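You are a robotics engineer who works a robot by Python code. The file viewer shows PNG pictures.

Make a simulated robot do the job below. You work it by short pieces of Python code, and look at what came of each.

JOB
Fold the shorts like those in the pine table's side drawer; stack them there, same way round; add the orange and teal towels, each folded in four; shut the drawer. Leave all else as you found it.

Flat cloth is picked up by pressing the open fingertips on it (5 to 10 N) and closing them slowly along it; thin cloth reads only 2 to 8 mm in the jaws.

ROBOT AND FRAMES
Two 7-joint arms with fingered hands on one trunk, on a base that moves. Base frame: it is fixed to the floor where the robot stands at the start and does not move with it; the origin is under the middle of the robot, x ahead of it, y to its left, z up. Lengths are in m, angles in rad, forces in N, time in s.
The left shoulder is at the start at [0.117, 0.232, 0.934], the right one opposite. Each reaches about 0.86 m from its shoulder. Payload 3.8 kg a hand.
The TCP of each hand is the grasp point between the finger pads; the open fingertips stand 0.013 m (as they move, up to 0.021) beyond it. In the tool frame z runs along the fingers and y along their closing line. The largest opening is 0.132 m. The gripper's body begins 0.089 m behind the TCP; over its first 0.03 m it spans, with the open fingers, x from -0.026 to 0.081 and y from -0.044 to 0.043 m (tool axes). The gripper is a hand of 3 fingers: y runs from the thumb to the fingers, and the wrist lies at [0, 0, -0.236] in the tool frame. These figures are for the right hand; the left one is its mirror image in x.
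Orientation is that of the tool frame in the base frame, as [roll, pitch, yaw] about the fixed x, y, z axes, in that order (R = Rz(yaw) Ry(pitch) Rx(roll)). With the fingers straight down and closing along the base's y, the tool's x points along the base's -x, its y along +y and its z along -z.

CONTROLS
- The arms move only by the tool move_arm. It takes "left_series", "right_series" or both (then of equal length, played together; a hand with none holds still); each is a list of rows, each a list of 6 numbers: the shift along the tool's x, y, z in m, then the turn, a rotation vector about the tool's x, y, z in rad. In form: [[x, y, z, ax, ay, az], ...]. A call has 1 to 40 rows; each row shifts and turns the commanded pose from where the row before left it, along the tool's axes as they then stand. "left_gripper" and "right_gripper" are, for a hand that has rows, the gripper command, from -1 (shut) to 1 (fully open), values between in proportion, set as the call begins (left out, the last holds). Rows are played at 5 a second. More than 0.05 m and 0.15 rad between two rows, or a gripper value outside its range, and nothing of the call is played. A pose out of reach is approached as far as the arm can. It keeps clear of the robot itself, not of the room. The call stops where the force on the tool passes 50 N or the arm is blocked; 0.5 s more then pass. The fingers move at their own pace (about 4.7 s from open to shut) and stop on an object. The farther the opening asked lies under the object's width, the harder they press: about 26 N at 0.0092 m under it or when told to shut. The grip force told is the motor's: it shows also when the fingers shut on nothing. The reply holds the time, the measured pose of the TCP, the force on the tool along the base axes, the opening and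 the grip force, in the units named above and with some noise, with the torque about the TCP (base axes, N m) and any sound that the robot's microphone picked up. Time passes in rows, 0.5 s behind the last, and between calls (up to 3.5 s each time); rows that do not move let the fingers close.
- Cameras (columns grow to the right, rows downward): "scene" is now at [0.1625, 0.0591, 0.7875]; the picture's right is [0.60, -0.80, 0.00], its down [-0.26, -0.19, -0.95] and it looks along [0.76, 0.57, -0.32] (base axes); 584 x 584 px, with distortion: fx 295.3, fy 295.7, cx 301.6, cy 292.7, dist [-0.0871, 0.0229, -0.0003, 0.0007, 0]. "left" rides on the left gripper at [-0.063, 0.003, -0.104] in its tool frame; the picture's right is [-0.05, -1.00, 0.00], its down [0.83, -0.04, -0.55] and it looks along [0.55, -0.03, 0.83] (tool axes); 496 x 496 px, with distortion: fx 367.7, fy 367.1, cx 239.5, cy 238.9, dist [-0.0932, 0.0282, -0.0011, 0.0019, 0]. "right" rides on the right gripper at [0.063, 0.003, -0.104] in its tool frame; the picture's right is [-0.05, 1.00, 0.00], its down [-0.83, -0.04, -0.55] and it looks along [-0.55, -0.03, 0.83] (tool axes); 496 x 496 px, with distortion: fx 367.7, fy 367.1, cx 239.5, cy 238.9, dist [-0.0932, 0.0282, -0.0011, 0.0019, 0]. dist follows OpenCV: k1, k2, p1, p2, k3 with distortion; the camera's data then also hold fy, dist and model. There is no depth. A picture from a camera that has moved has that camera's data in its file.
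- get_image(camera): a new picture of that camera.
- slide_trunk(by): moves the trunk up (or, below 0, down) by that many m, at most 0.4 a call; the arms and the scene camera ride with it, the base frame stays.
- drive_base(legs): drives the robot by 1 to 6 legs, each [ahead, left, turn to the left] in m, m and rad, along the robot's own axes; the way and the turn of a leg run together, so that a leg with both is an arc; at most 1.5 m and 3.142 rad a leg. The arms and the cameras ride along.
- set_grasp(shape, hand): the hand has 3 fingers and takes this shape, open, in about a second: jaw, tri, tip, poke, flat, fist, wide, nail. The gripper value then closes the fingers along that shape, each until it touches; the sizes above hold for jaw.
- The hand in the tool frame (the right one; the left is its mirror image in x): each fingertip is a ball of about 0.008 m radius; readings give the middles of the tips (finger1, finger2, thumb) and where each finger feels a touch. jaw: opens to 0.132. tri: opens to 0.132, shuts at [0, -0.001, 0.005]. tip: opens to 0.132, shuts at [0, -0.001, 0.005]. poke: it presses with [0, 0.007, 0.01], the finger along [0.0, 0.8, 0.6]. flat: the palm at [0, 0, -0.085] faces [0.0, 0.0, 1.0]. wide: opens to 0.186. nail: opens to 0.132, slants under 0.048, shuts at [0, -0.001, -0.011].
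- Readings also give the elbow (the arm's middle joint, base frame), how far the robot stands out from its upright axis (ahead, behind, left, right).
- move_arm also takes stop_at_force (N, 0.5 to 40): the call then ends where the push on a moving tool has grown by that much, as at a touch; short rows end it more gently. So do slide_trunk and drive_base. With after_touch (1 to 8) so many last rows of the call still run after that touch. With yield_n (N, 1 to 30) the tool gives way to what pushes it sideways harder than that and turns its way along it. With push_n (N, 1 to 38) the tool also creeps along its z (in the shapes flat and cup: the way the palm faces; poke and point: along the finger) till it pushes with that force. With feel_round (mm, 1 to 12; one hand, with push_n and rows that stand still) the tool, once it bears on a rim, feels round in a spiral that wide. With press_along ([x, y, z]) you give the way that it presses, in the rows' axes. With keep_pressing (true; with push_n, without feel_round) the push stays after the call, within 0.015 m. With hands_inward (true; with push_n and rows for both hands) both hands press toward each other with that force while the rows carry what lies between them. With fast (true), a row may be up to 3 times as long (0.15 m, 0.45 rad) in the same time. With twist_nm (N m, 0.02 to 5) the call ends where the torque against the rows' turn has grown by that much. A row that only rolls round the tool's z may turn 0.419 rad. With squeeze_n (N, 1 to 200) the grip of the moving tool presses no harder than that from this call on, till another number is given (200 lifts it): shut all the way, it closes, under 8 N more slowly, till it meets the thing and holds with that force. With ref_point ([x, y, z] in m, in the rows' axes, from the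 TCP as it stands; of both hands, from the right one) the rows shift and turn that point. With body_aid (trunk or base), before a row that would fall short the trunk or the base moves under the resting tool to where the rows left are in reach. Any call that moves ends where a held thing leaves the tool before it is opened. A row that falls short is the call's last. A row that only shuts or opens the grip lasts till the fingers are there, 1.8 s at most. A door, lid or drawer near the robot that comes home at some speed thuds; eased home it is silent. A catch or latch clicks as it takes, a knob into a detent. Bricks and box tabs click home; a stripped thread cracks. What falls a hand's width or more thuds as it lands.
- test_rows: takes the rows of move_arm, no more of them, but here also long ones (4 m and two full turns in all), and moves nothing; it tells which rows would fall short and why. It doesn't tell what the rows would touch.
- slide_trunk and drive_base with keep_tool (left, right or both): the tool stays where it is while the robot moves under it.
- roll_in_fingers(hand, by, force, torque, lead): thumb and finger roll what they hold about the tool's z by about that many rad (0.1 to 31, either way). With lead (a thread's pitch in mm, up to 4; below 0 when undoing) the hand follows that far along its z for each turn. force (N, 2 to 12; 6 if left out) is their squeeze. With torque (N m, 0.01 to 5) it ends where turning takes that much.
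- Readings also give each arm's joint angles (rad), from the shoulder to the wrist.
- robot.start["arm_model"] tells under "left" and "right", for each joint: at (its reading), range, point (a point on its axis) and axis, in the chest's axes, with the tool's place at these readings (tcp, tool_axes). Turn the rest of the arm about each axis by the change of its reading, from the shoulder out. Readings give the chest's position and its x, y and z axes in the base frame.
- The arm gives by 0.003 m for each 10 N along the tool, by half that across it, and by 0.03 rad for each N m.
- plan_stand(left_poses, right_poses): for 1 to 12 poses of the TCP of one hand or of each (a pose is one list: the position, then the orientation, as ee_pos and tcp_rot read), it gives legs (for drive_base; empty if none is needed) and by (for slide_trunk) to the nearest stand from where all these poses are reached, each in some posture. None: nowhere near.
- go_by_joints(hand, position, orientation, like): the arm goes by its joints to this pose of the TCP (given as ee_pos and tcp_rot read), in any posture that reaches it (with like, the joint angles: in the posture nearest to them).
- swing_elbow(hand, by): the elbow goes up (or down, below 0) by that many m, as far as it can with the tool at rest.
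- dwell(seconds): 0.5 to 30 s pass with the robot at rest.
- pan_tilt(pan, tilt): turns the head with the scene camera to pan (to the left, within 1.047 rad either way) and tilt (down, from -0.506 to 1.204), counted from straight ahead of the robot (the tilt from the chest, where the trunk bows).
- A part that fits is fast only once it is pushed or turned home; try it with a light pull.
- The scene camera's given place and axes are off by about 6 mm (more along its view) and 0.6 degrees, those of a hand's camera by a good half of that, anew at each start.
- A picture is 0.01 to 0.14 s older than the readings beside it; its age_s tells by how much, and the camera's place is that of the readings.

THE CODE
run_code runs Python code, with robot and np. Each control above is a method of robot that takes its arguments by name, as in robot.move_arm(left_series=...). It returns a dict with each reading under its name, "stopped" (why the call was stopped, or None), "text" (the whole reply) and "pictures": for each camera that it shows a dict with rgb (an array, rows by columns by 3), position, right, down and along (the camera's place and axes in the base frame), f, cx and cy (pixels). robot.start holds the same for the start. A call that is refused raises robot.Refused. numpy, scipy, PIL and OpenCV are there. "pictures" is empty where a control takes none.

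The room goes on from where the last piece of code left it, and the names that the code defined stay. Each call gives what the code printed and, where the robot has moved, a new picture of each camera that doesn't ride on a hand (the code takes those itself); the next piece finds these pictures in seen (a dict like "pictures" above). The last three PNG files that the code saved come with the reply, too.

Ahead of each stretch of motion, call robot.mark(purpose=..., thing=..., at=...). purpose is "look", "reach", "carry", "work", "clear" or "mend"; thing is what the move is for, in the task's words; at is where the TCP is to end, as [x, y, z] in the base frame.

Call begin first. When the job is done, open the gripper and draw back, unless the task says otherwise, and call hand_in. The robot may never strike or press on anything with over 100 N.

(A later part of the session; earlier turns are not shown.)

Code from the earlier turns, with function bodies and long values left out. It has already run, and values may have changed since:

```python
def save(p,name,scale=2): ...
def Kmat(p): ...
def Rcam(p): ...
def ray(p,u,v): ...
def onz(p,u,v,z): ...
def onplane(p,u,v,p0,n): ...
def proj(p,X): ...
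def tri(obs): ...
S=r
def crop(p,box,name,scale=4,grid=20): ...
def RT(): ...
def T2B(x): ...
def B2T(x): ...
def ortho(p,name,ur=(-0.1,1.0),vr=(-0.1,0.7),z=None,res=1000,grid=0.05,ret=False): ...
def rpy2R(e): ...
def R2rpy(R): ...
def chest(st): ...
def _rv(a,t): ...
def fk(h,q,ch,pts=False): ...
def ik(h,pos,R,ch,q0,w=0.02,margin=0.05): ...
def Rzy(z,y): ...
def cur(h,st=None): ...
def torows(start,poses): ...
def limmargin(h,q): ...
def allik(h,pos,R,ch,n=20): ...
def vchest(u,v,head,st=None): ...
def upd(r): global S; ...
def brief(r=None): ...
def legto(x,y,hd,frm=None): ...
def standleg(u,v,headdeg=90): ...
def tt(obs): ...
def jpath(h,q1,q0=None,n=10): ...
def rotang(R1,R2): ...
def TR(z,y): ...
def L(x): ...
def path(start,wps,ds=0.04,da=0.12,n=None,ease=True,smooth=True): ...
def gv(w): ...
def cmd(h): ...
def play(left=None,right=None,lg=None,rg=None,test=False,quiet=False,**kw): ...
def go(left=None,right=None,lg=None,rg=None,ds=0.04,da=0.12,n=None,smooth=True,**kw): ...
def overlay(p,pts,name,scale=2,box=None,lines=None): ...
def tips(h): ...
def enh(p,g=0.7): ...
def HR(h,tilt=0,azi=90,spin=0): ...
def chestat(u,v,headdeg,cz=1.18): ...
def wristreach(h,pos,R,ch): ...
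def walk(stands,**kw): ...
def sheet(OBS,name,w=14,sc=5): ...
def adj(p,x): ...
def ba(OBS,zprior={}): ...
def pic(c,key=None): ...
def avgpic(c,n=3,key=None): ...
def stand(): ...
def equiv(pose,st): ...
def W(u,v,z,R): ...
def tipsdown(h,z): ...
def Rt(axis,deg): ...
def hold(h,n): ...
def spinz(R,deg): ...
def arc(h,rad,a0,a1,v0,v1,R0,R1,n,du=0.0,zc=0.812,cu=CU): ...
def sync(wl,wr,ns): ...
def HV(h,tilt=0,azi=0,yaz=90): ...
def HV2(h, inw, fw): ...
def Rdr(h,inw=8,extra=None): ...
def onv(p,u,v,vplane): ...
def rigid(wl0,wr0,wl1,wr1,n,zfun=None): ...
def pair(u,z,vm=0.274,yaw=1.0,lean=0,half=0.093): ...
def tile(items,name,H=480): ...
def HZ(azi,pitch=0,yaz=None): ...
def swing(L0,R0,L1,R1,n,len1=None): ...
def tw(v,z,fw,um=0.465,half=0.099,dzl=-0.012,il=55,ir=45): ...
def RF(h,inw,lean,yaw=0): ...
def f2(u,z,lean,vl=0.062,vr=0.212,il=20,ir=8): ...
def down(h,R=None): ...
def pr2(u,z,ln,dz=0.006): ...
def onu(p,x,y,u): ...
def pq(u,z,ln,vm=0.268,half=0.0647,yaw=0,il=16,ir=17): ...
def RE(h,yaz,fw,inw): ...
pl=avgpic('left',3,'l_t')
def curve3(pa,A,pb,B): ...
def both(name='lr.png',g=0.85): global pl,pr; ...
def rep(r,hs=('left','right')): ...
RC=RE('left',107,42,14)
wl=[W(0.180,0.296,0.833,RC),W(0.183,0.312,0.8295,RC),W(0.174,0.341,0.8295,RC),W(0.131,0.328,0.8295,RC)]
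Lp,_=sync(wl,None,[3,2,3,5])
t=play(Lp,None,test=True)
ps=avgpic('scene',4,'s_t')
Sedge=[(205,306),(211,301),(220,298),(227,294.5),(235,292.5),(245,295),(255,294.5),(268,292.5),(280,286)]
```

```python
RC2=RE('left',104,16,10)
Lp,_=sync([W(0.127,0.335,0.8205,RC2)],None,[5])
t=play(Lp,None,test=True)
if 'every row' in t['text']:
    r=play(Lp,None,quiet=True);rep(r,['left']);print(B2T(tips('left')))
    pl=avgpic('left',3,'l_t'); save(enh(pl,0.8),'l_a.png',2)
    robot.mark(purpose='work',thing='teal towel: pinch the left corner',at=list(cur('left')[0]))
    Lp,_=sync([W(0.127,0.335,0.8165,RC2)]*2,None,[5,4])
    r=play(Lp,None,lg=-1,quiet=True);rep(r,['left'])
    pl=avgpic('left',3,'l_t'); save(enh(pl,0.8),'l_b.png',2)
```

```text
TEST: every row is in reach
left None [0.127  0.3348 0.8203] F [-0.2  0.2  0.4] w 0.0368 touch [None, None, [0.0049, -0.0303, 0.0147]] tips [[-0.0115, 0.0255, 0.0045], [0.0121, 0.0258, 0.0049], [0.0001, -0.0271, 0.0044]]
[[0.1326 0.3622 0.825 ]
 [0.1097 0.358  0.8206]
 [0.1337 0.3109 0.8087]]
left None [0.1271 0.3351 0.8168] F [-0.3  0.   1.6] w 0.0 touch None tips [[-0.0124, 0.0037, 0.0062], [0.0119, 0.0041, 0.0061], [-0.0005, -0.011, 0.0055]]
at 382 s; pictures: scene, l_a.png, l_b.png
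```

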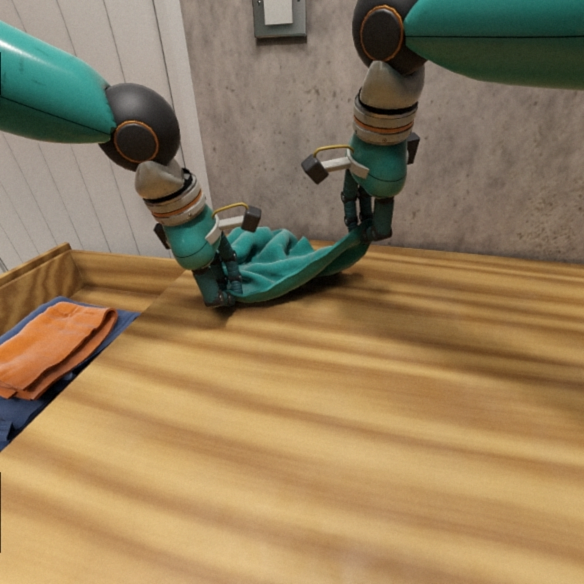

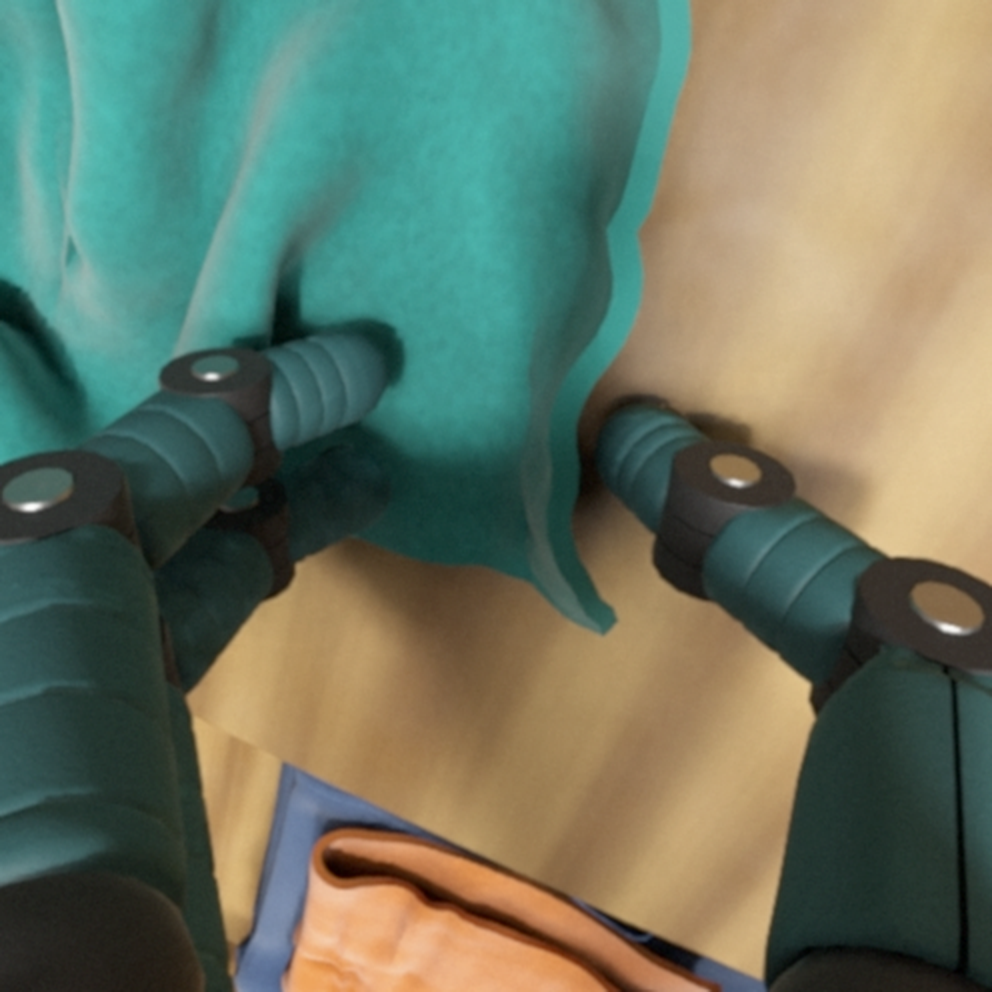

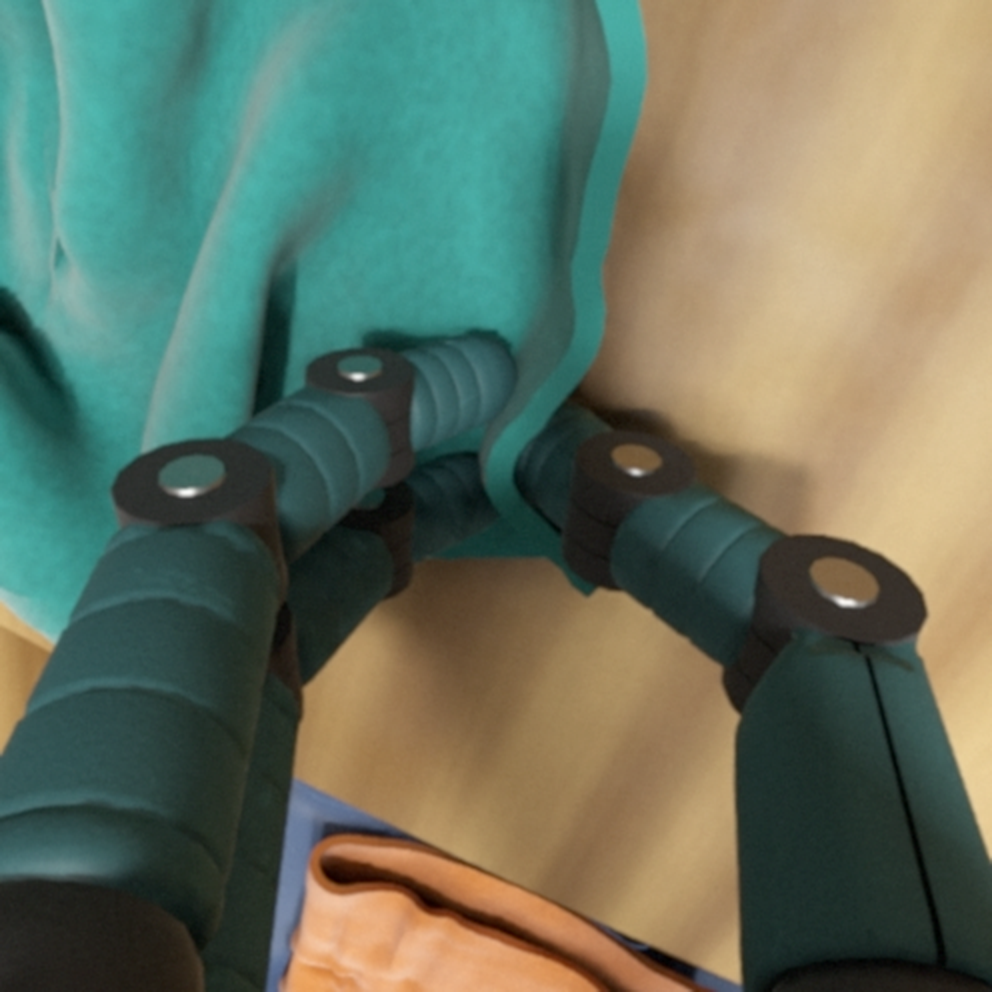

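```python
def TP(F0,phi,s,w,z):
    a=np.radians(phi);return T2B([F0[0]+s*np.cos(a)+w*np.sin(a),F0[1]+s*np.sin(a)-w*np.cos(a),z])
def t1(F0,phi,s,z,fw,inw=20,half=0.11,inr=None):
    inr=inw if inr is None else inr
    return (TP(F0,phi,s,-half,z),RE('left',phi,fw,inw)),(TP(F0,phi,s,half,z+0.003),RE('right',phi,fw,inr))
def t2(F0,phi,w,z,ln,sl=0.03,sr=0.175,il=14,ir=15):
    return (TP(F0,phi,sl,w,z),RF('left',il,ln,phi-90)),(TP(F0,phi,sr,w,z+0.003),RF('right',ir,ln,phi-90))
def short(t):
    return 'OK' if 'every row' in t['text'] else ' | '.join(x.split(';')[0] for x in t['text'].split('\n') if 'short' in x)
import io,contextlib
def tst(seq):
    with contextlib.redirect_stdout(io.StringIO()):
        try: t=play([s[0] for s in seq],[s[1] for s in seq],test=True)
        except Exception as e: return 'ERR '+str(e)[:80]
    return short(t)
for F0,phi in [((0.29,0.19),96),((0.28,0.20),85),((0.24,0.20),78),((0.28,0.18),75),((0.32,0.17),80),((0.25,0.22),72)]:
    s1=[t1(F0,phi,0.12,1.0,25,10),t1(F0,phi,0.03,1.24,45),t1(F0,phi,0.12,1.10,35),t1(F0,phi,0.225,0.995,22),t1(F0,phi,0.16,0.972,22),t1(F0,phi,0.02,0.83,25,25),t1(F0,phi,0.01,0.86,20,25,0.16)]
    s2=[t2(F0,phi,-0.113,0.9,-3),t2(F0,phi,-0.113,0.815,-3),t2(F0,phi,-0.01,0.9,8),t2(F0,phi,0.075,0.84,25),t2(F0,phi,0.17,0.84,12),t2(F0,phi,0.02,0.82,-9)]
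    print(F0,phi,'\n   1:',tst(s1),'\n   2:',tst([t1(F0,phi,0.05,0.9,15,15,0.12)]+s2))
```

```text
(0.29, 0.19) 96 
   1: OK 
   2: left hand would fall short: row 4, 5, 6 (row 4: the arm would meet the other arm | right hand would fall short: row 2, 3, 4, 7 (row 2: the arm is stretched
(0.28, 0.2) 85 
   1: OK 
   2: right hand would fall short: row 2, 3, 4, 7 (row 2: the arm is stretched
(0.24, 0.2) 78 
   1: OK 
   2: right hand would fall short: row 2, 3, 4, 7 (row 2: the arm is stretched
(0.28, 0.18) 75 
   1: right hand would fall short: row 7 (row 7: joint 4 at its end (1 is at the shoulder) 
   2: right hand would fall short: row 2, 3, 4 (row 2: the arm is stretched
(0.32, 0.17) 80 
   1: OK 
   2: right hand would fall short: row 2, 3, 4 (row 2: the arm is stretched
(0.25, 0.22) 72 
   1: OK 
   2: right hand would fall short: row 2, 3, 4, 7 (row 2: the arm is stretched
at 382 s; pictures: scene
```

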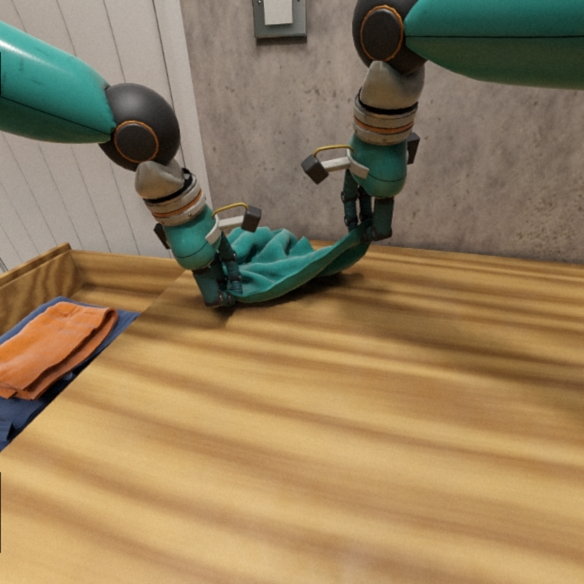

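```python
for F0,phi in [((0.36,0.15),80),((0.36,0.14),85),((0.38,0.16),78),((0.34,0.14),80),((0.40,0.15),85),((0.36,0.17),72),((0.39,0.13),90)]:
    s1=[t1(F0,phi,0.12,1.0,25,10),t1(F0,phi,0.03,1.24,35),t1(F0,phi,0.12,1.10,30),t1(F0,phi,0.225,0.995,22),t1(F0,phi,0.16,0.972,22),t1(F0,phi,0.02,0.83,20,22),t1(F0,phi,0.01,0.86,12,22,0.16)]
    s2=[t2(F0,phi,-0.113,0.9,-3,ir=12),t2(F0,phi,-0.113,0.815,-3,ir=12),t2(F0,phi,-0.01,0.9,8),t2(F0,phi,0.075,0.84,25),t2(F0,phi,0.17,0.84,12),t2(F0,phi,0.02,0.82,-9)]
    print(F0,phi,round(wristreach('right',*s2[1][1],chest(S)),3),round(wristreach('left',*s2[4][0],chest(S)),3),'\n   1:',tst(s1),'\n   2:',tst([t1(F0,phi,0.05,0.9,15,15,0.12)]+s2))
```

```text
(0.36, 0.15) 80 0.625 0.567 
   1: OK 
   2: left hand would fall short: row 6 (row 6: the arm would meet the robot's body
(0.36, 0.14) 85 0.619 0.575 
   1: OK 
   2: left hand would fall short: row 6 (row 6: the arm would meet the robot's body
(0.38, 0.16) 78 0.623 0.583 
   1: OK 
   2: left hand would fall short: row 6 (row 6: the arm would meet the robot's body
(0.34, 0.14) 80 0.625 0.545 
   1: OK 
   2: right hand would fall short: row 3 (row 3: the arm is stretched
(0.4, 0.15) 85 0.609 0.613 
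   1: OK 
   2: left hand would fall short: row 5, 6 (row 5: the arm would meet the robot's body
(0.36, 0.17) 72 0.636 0.553 
   1: right hand would fall short: row 7 (row 7: joint 4 at its end (1 is at the shoulder) 
   2: right hand would fall short: row 3 (row 3: the arm is stretched
(0.39, 0.13) 90 0.597 0.607 
   1: OK 
   2: left hand would fall short: row 4, 5, 6, 7 (row 4: joint 6, 7 at its end (1 is at the shoulder)
at 382 s; pictures: scene
```

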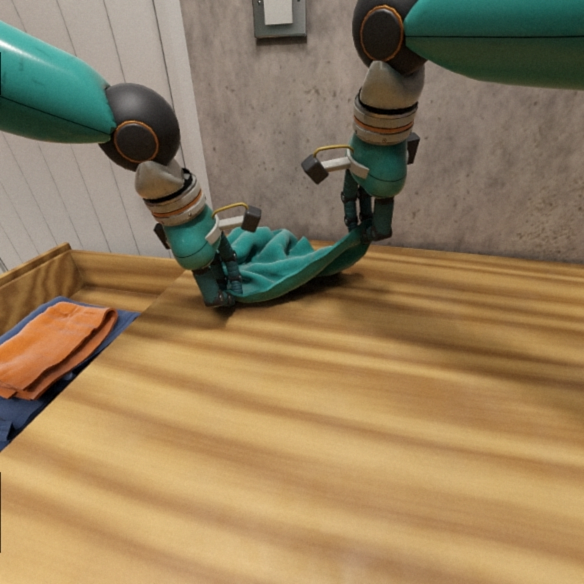

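```python
F0=(0.32,0.14);PH=91
hang=t1(F0,PH,0.05,1.26,35,18,0.109)
m1=(W(0.145,0.305,0.95,RE('left',104,20,12)),W(0.35,0.37,0.975,RE('right',110,22,4)))
m2=(W(0.185,0.25,1.12,RE('left',97,28,15)),W(0.40,0.28,1.125,RE('right',98,28,13)))
Lp,Rp=[],[]
a0,b0=cmd('left'),cmd('right')
Lp=path(a0,[m1[0],m2[0],hang[0]],0.035,n=18);Rp=path(b0,[m1[1],m2[1],hang[1]],0.035,n=18)
# keep the spacing at the edge's length
for i in range(len(Lp)):
    d=Rp[i][0]-Lp[i][0];ln=np.linalg.norm(d);m=(Rp[i][0]+Lp[i][0])/2;k=min(0.218,max(ln,0.212))/ln
    Lp[i]=(m-d*k/2,Lp[i][1]);Rp[i]=(m+d*k/2,Rp[i][1])
print([np.round(B2T(a[0]),3) for a in Lp[:4]])
t=play(Lp,Rp,test=True)
if 'every row' in t['text']:
    robot.mark(purpose='work',thing='teal towel: spread it',at=list(hang[1][0]))
    r=play(Lp,Rp,quiet=True);rep(r)
both()
ps=avgpic('scene',3,'s_t'); save(ps,'s_a.png',2)
```

```text
[array([0.129, 0.332, 0.83 ]), array([0.133, 0.326, 0.857]), array([0.138, 0.32 , 0.885]), array([0.143, 0.315, 0.912])]
TEST: every row is in reach
left None [0.2094 0.1886 1.2594] F [ 0.   0.1 -1.1] w 0.0 touch None tips [[-0.0124, 0.0037, 0.0062], [0.0119, 0.0041, 0.0061], [-0.0008, -0.01, 0.0043]]
right None [0.4277 0.1913 1.2621] F [-0.3  0.3  0.1] w 0.0 touch None tips [[0.0117, 0.004, 0.0057], [-0.0116, 0.0026, 0.0059], [0.0001, -0.0078, 0.0033]]
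at 388 s; pictures: scene, lr.png, s_a.png
```

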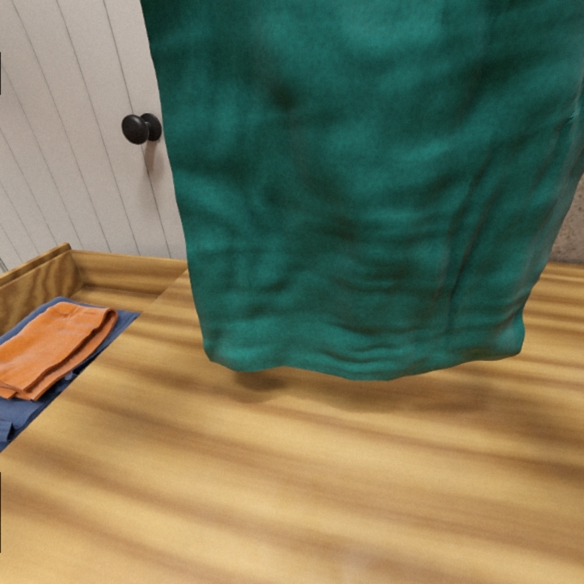

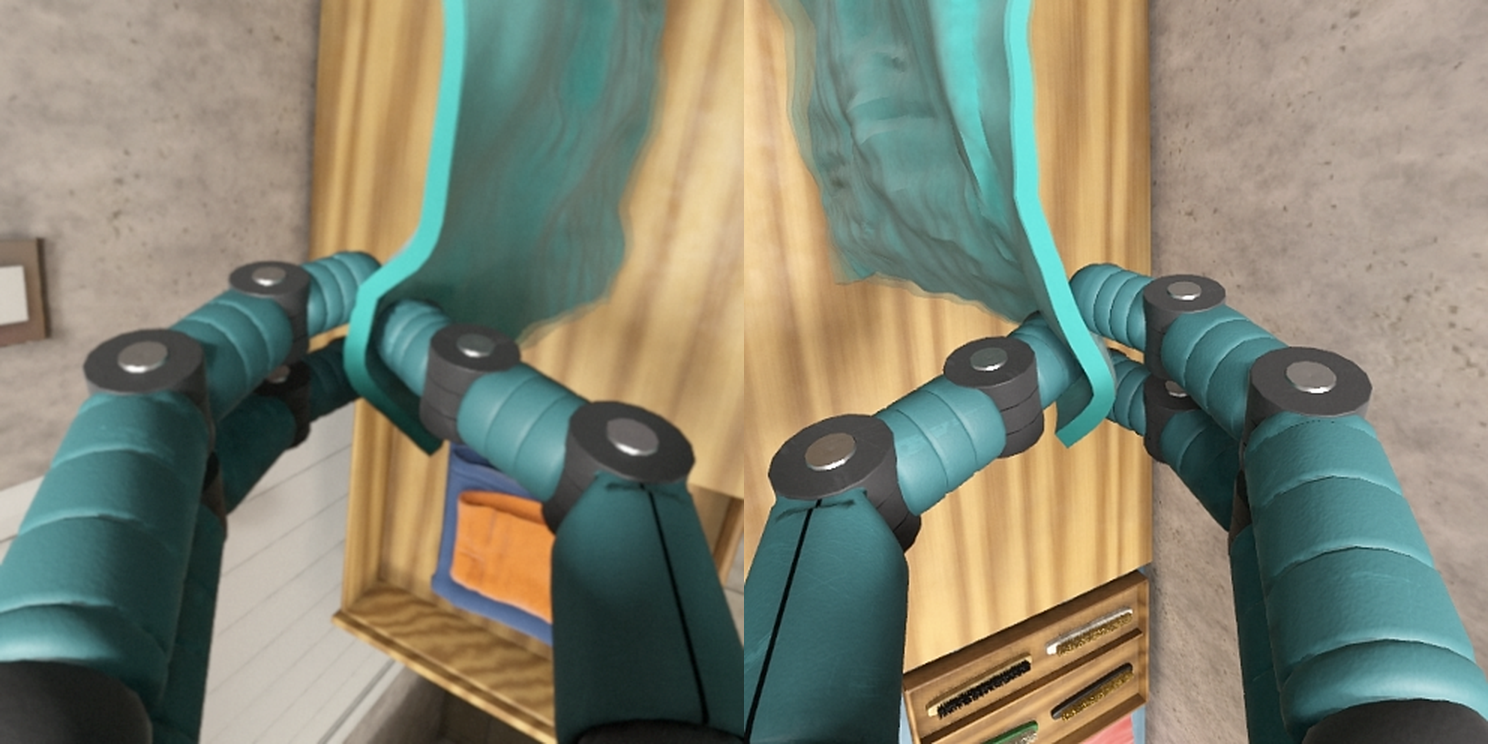

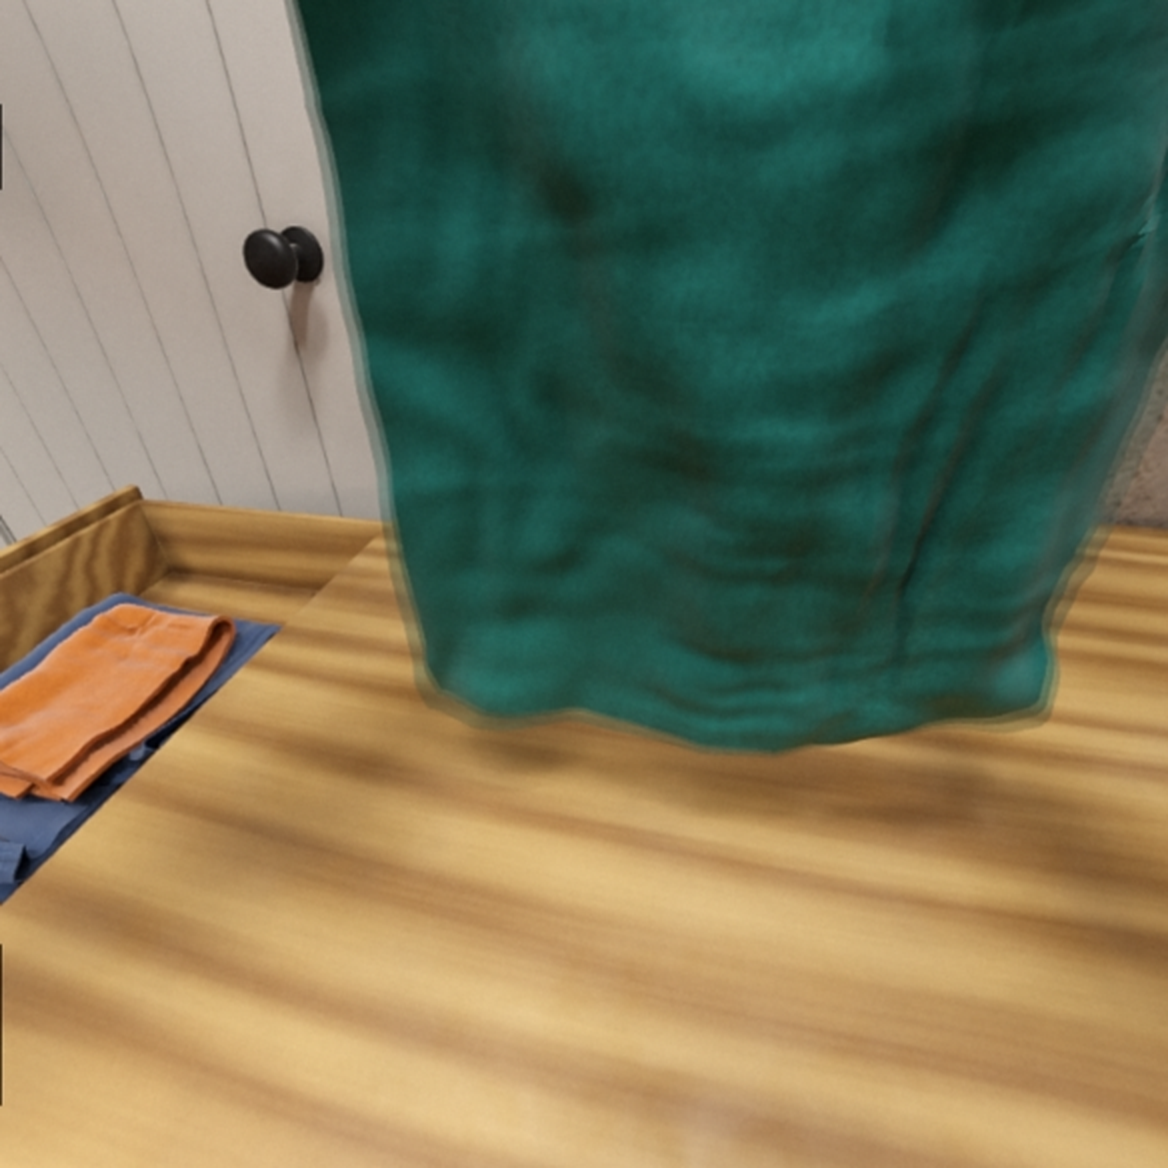

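```python
ps=pic('scene','s_t');pl=pic('left','l_t');pr=pic('right','r_t')
crop(enh(ps,0.7),(180,260,560,410),'c1.png',4,20)
crop(enh(pl,0.8),(260,0,496,260),'c2.png',4,20)
crop(enh(pr,0.8),(0,0,236,260),'c3.png',4,20)
```

```text
at 391 s; pictures: c1.png, c2.png, c3.png
```

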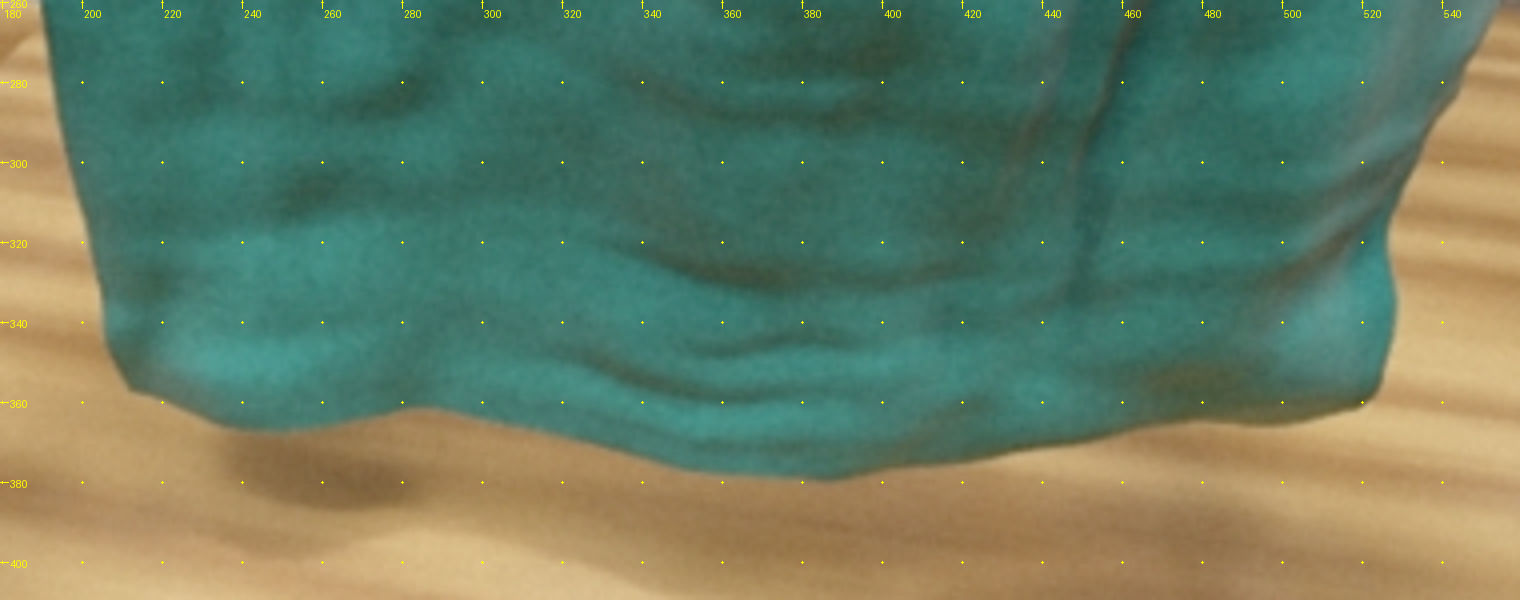

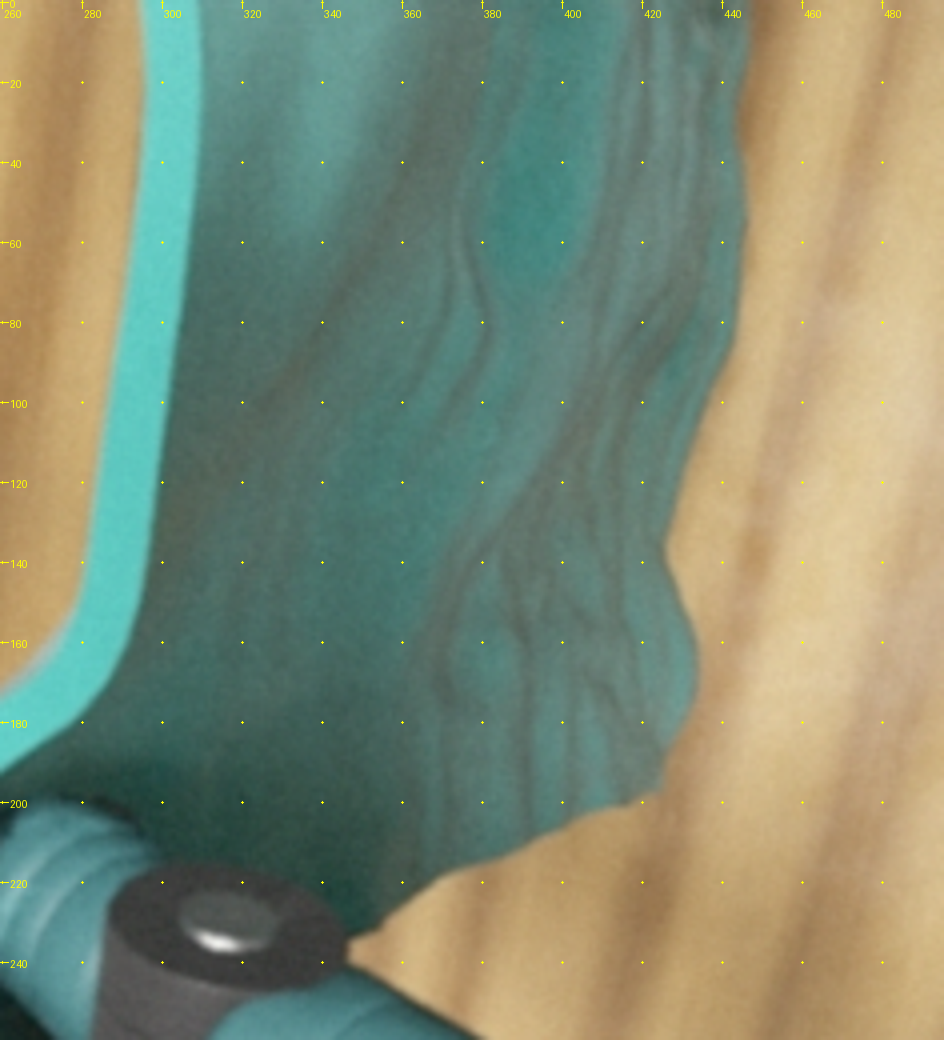

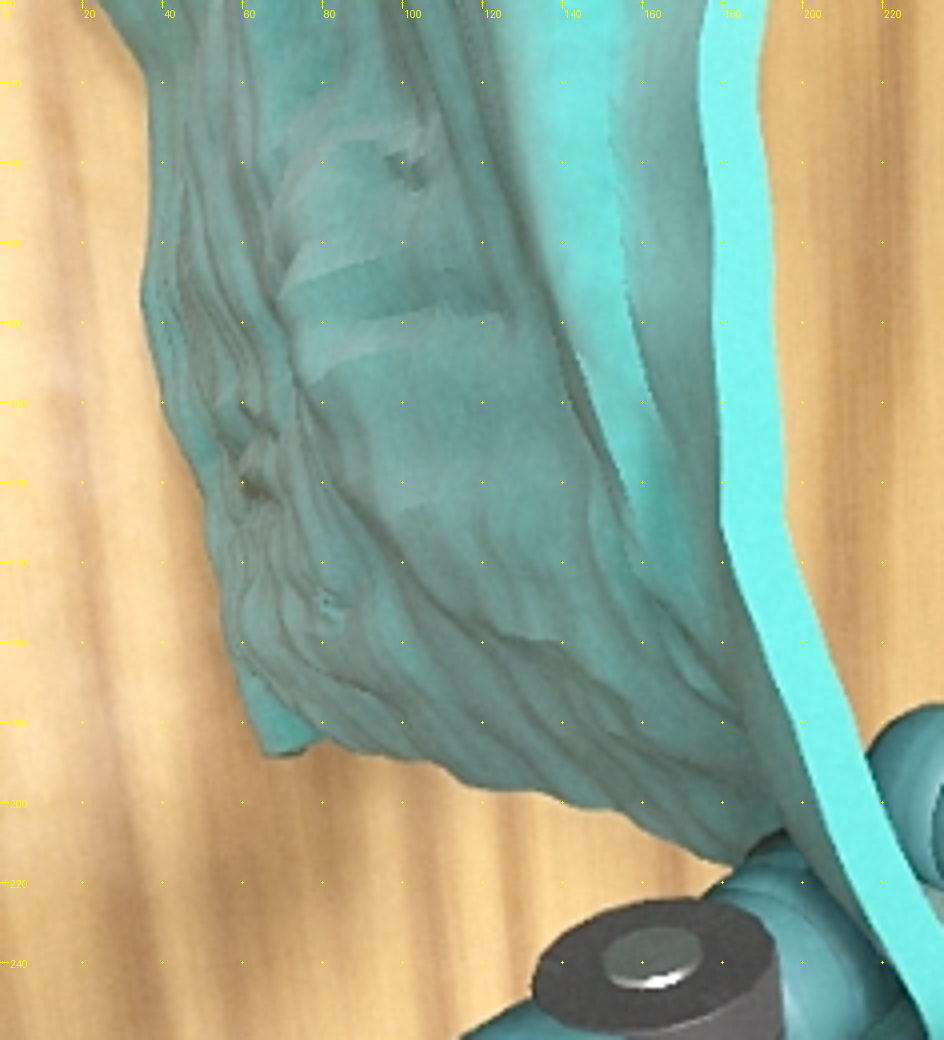

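```python
print('BL',tt([(ps,212,357),(pl,424,197)]),'BR',tt([(ps,523,359),(pr,66,188)]),'mid',tt([(ps,388,379),(pr,35,75)]),tt([(ps,285,361),(pl,426,137)]))
print(B2T(ps['position']))
```

```text
BL (array([0.1817, 0.1824, 0.8555]), [0.0009, 0.0009]) BR (array([0.4453, 0.1972, 0.8886]), [0.0008, 0.0008]) mid (array([0.328 , 0.1761, 0.8771]), [0.0131, 0.0131]) (array([0.2527, 0.192 , 0.8556]), [0.0029, 0.0029])
[0.3039 0.0091 1.0614]
at 391 s; pictures: none, as the robot has not moved
```

```python
ps=avgpic('scene',4,'s_t');pl=avgpic('left',2,'l_t');pr=avgpic('right',4,'r_t')
Sedge=[(212,357),(230,365),(250,367),(285,361),(320,368),(350,376),(388,379),(420,374),(470,365),(500,365),(520,361),(525,355)]
curve3(pr,[(25,0),(36,25),(35,75),(42,105),(50,125),(56,158),(66,188)],ps,Sedge)
curve3(pl,[(424,197),(434,167),(426,137),(443,85),(446,55),(446,5)],ps,Sedge)
crop(enh(ps,0.6),(400,270,570,400),'c1.png',7,20)
crop(enh(pr,0.8),(20,110,130,210),'c3.png',9,20)
```

```text
(25, 0) [0.2309 0.1838 0.854 ] 0.0001 [263. 365.]
(36, 25) [0.2565 0.1922 0.8534] 0.0002 [292. 362.]
(35, 75) [0.312  0.1842 0.8557] 0.0003 [352. 376.]
(42, 105) [0.3465 0.1875 0.8565] 0.0001 [392. 378.]
(50, 125) [0.3701 0.193  0.8605] 0.0 [420. 374.]
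(56, 158) [0.409  0.1924 0.8797] 0.0001 [474. 365.]
(66, 188) [0.4451 0.1983 0.8844] 0.0 [519. 361.]
(424, 197) [0.1821 0.1831 0.8531] 0.0 [214. 358.]
(434, 167) [0.2204 0.1779 0.8551] 0.0001 [250. 367.]
(426, 137) [0.2552 0.1934 0.8523] 0.0003 [291. 362.]
(443, 85) [0.3159 0.1839 0.8567] 0.0001 [356. 376.]
(446, 55) [0.3484 0.1858 0.8594] 0.0002 [395. 378.]
(446, 5) [0.3974 0.1923 0.8751] 0.0001 [458. 367.]
at 391 s; pictures: c1.png, c3.png
```

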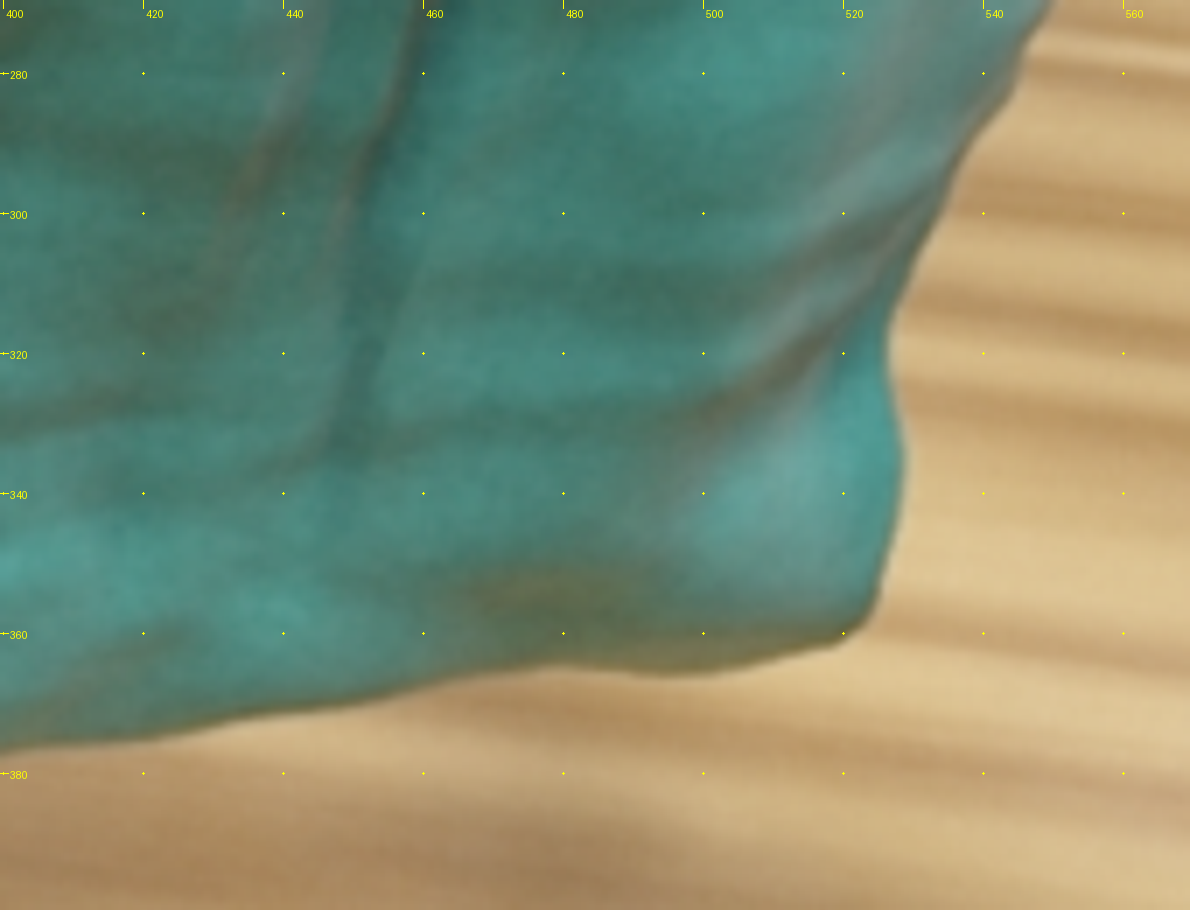

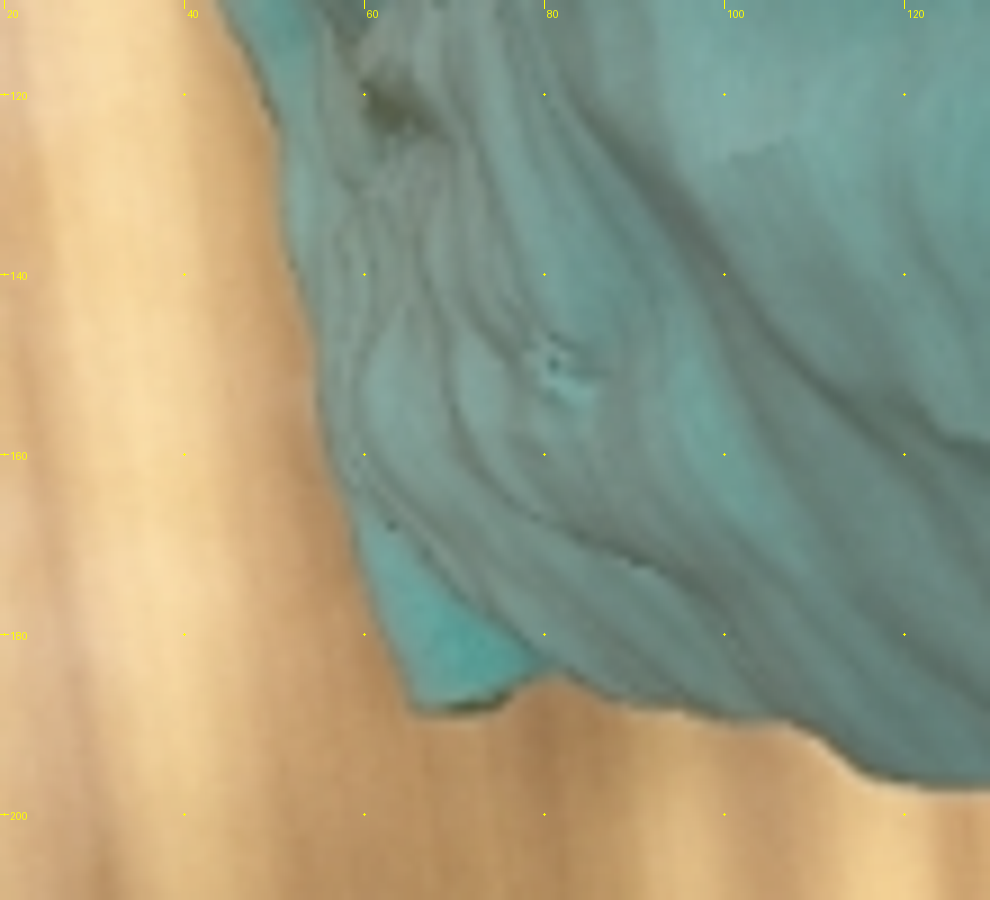

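```python
F0=(0.32,0.0);PH=90
def tq(v,z,fw,inw=18,half=0.109): return t1(F0,PH,v,z,fw,inw,half)
lay=[tq(0.30,1.25,35),tq(0.375,1.225,33),tq(0.36,1.197,31),tq(0.24,1.11,20),tq(0.125,1.008,6)]
back=[tq(0.19,0.985,2),tq(0.305,0.853,-10),tq(0.334,0.828,-14),tq(0.36,0.87,-10)]
print(tst(lay+back))
Lp=path(cmd('left'),[s[0] for s in lay],0.03,n=24);Rp=path(cmd('right'),[s[1] for s in lay],0.03,n=24)
t=play(Lp,Rp,test=True)
if 'every row' in t['text'] and tst(lay+back)=='OK':
    robot.mark(purpose='work',thing='teal towel: first fold',at=list(lay[-1][1][0]))
    r=play(Lp,Rp,quiet=True);rep(r)
    both()
    ps=avgpic('scene',3,'s_t'); save(ps,'s_a.png',2)
```

```text
OK
TEST: every row is in reach
left None [0.211  0.1248 1.0077] F [ 0.3 -0.2 -0.4] w 0.0 touch None tips [[-0.0124, 0.0037, 0.0062], [0.0119, 0.0032, 0.0059], [-0.0008, -0.01, 0.0043]]
right None [0.4283 0.1245 1.0106] F [-0.4  0.1  0.5] w 0.0 touch None tips [[0.0117, 0.004, 0.0057], [-0.0116, 0.0026, 0.0059], [0.0001, -0.0078, 0.0033]]
at 397 s; pictures: scene, lr.png, s_a.png
```

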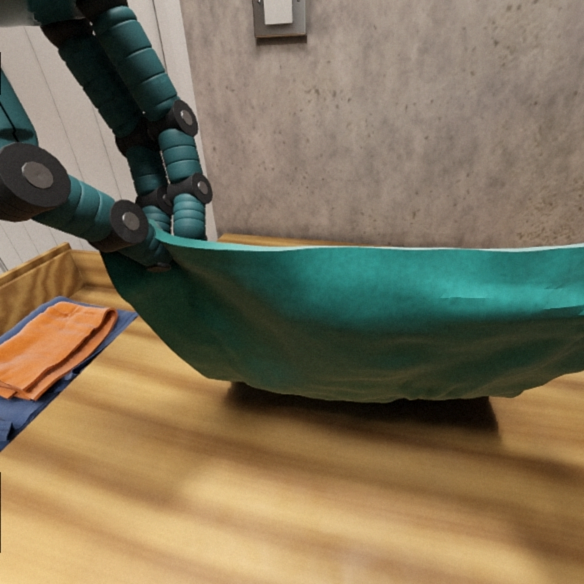

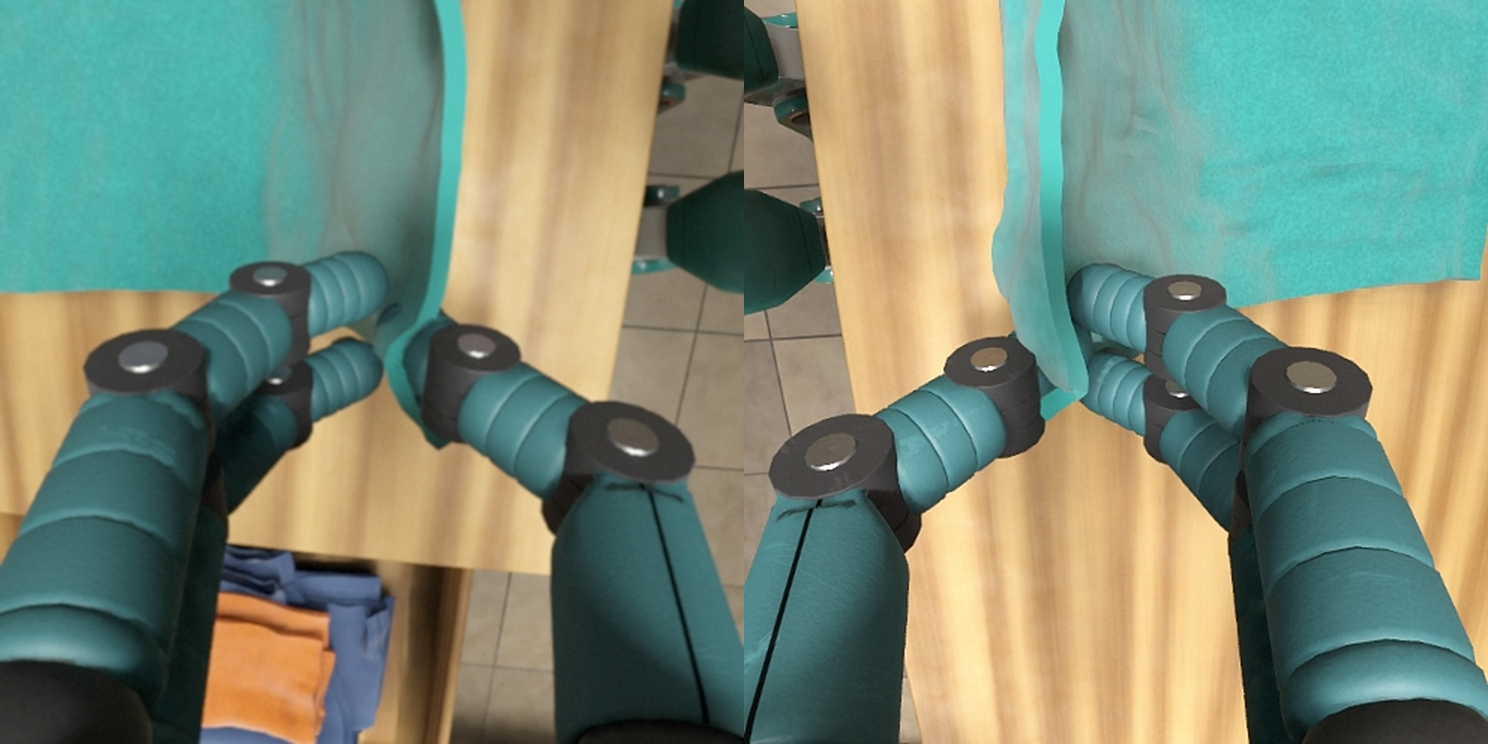

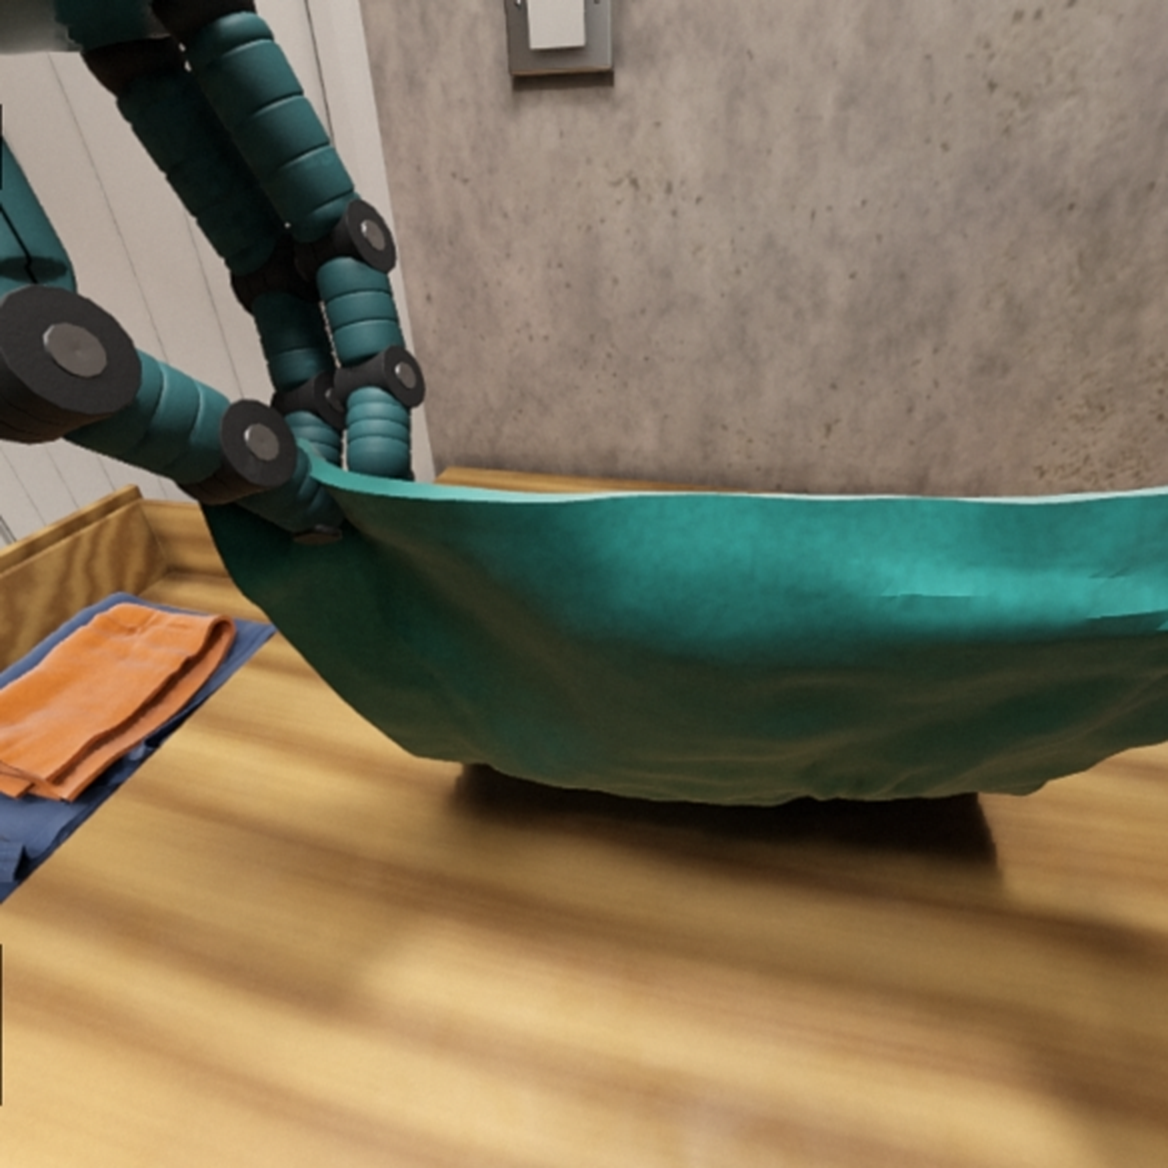

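```python
print('far right corner',B2T(onz(pr,(1478-744)/1.5,280/1.5,0.802)),'edge',B2T(onz(pr,(1484-744)/1.5,150/1.5,0.802)),'side',B2T(onz(pr,(1260-744)/1.5,303/1.5,0.802)))
print('left side',B2T(onz(pl,2,292/1.5,0.802)),B2T(onz(pl,225/1.5,292/1.5,0.802)))
fr=B2T(onz(pr,(1478-744)/1.5,280/1.5,0.802))
ve=fr[1]
back=[tq(ve-0.165,0.985,2),tq(ve-0.045,0.853,-10)]
Lp=path(cmd('left'),[s[0] for s in back],0.03,n=12);Rp=path(cmd('right'),[s[1] for s in back],0.03,n=12)
t=play(Lp,Rp,test=True)
if 'every row' in t['text'] and 0.32<ve<0.39:
    r=play(Lp,Rp,quiet=True);rep(r)
    both()
    ps=avgpic('scene',3,'s_t'); save(ps,'s_a.png',2)
```

```text
far right corner [0.4518 0.3917 0.802 ] edge [0.3709 0.3855 0.802 ] side [0.459  0.2429 0.802 ]
left side [0.181  0.3808 0.802 ] [0.1886 0.2277 0.802 ]
TEST: every row is in reach
at 397 s; pictures: scene
```

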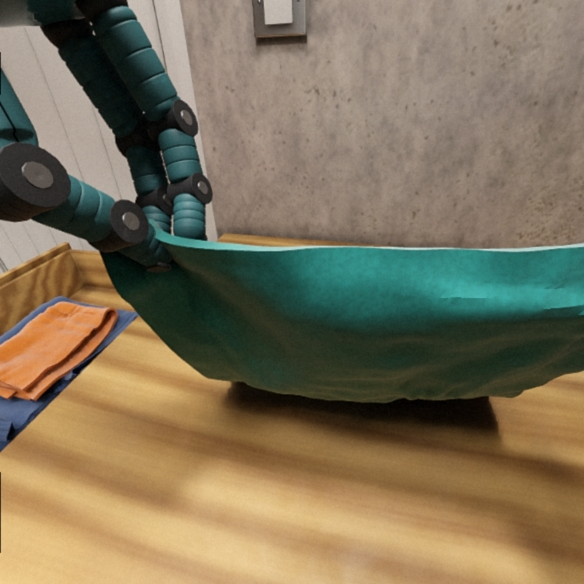

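```python
ve=0.388
back=[tq(0.17,1.0,4),tq(ve-0.165,0.984,2),tq(ve-0.045,0.855,-8)]
print(tst(back+[tq(ve-0.014,0.828,-12),tq(ve+0.01,0.87,-8)]))
Lp=path(cmd('left'),[s[0] for s in back],0.03,n=14);Rp=path(cmd('right'),[s[1] for s in back],0.03,n=14)
t=play(Lp,Rp,test=True)
if 'every row' in t['text']:
    r=play(Lp,Rp,quiet=True);rep(r)
    both()
    ps=avgpic('scene',3,'s_t'); save(ps,'s_a.png',2)
```

```text
left hand would fall short: row 4, 5 (row 4: the arm is stretched
TEST: every row is in reach
left None [0.2112 0.3431 0.8547] F [ 0.  -0.8  0.2] w 0.0 touch None tips [[-0.0124, 0.0037, 0.0062], [0.0119, 0.0032, 0.0059], [-0.0008, -0.01, 0.0043]]
right None [0.4278 0.3425 0.858 ] F [-0.2 -0.3  0.6] w 0.0 touch None tips [[0.0117, 0.004, 0.0057], [-0.0116, 0.0026, 0.0059], [0.0001, -0.0078, 0.0033]]
at 400 s; pictures: scene, lr.png, s_a.png
```

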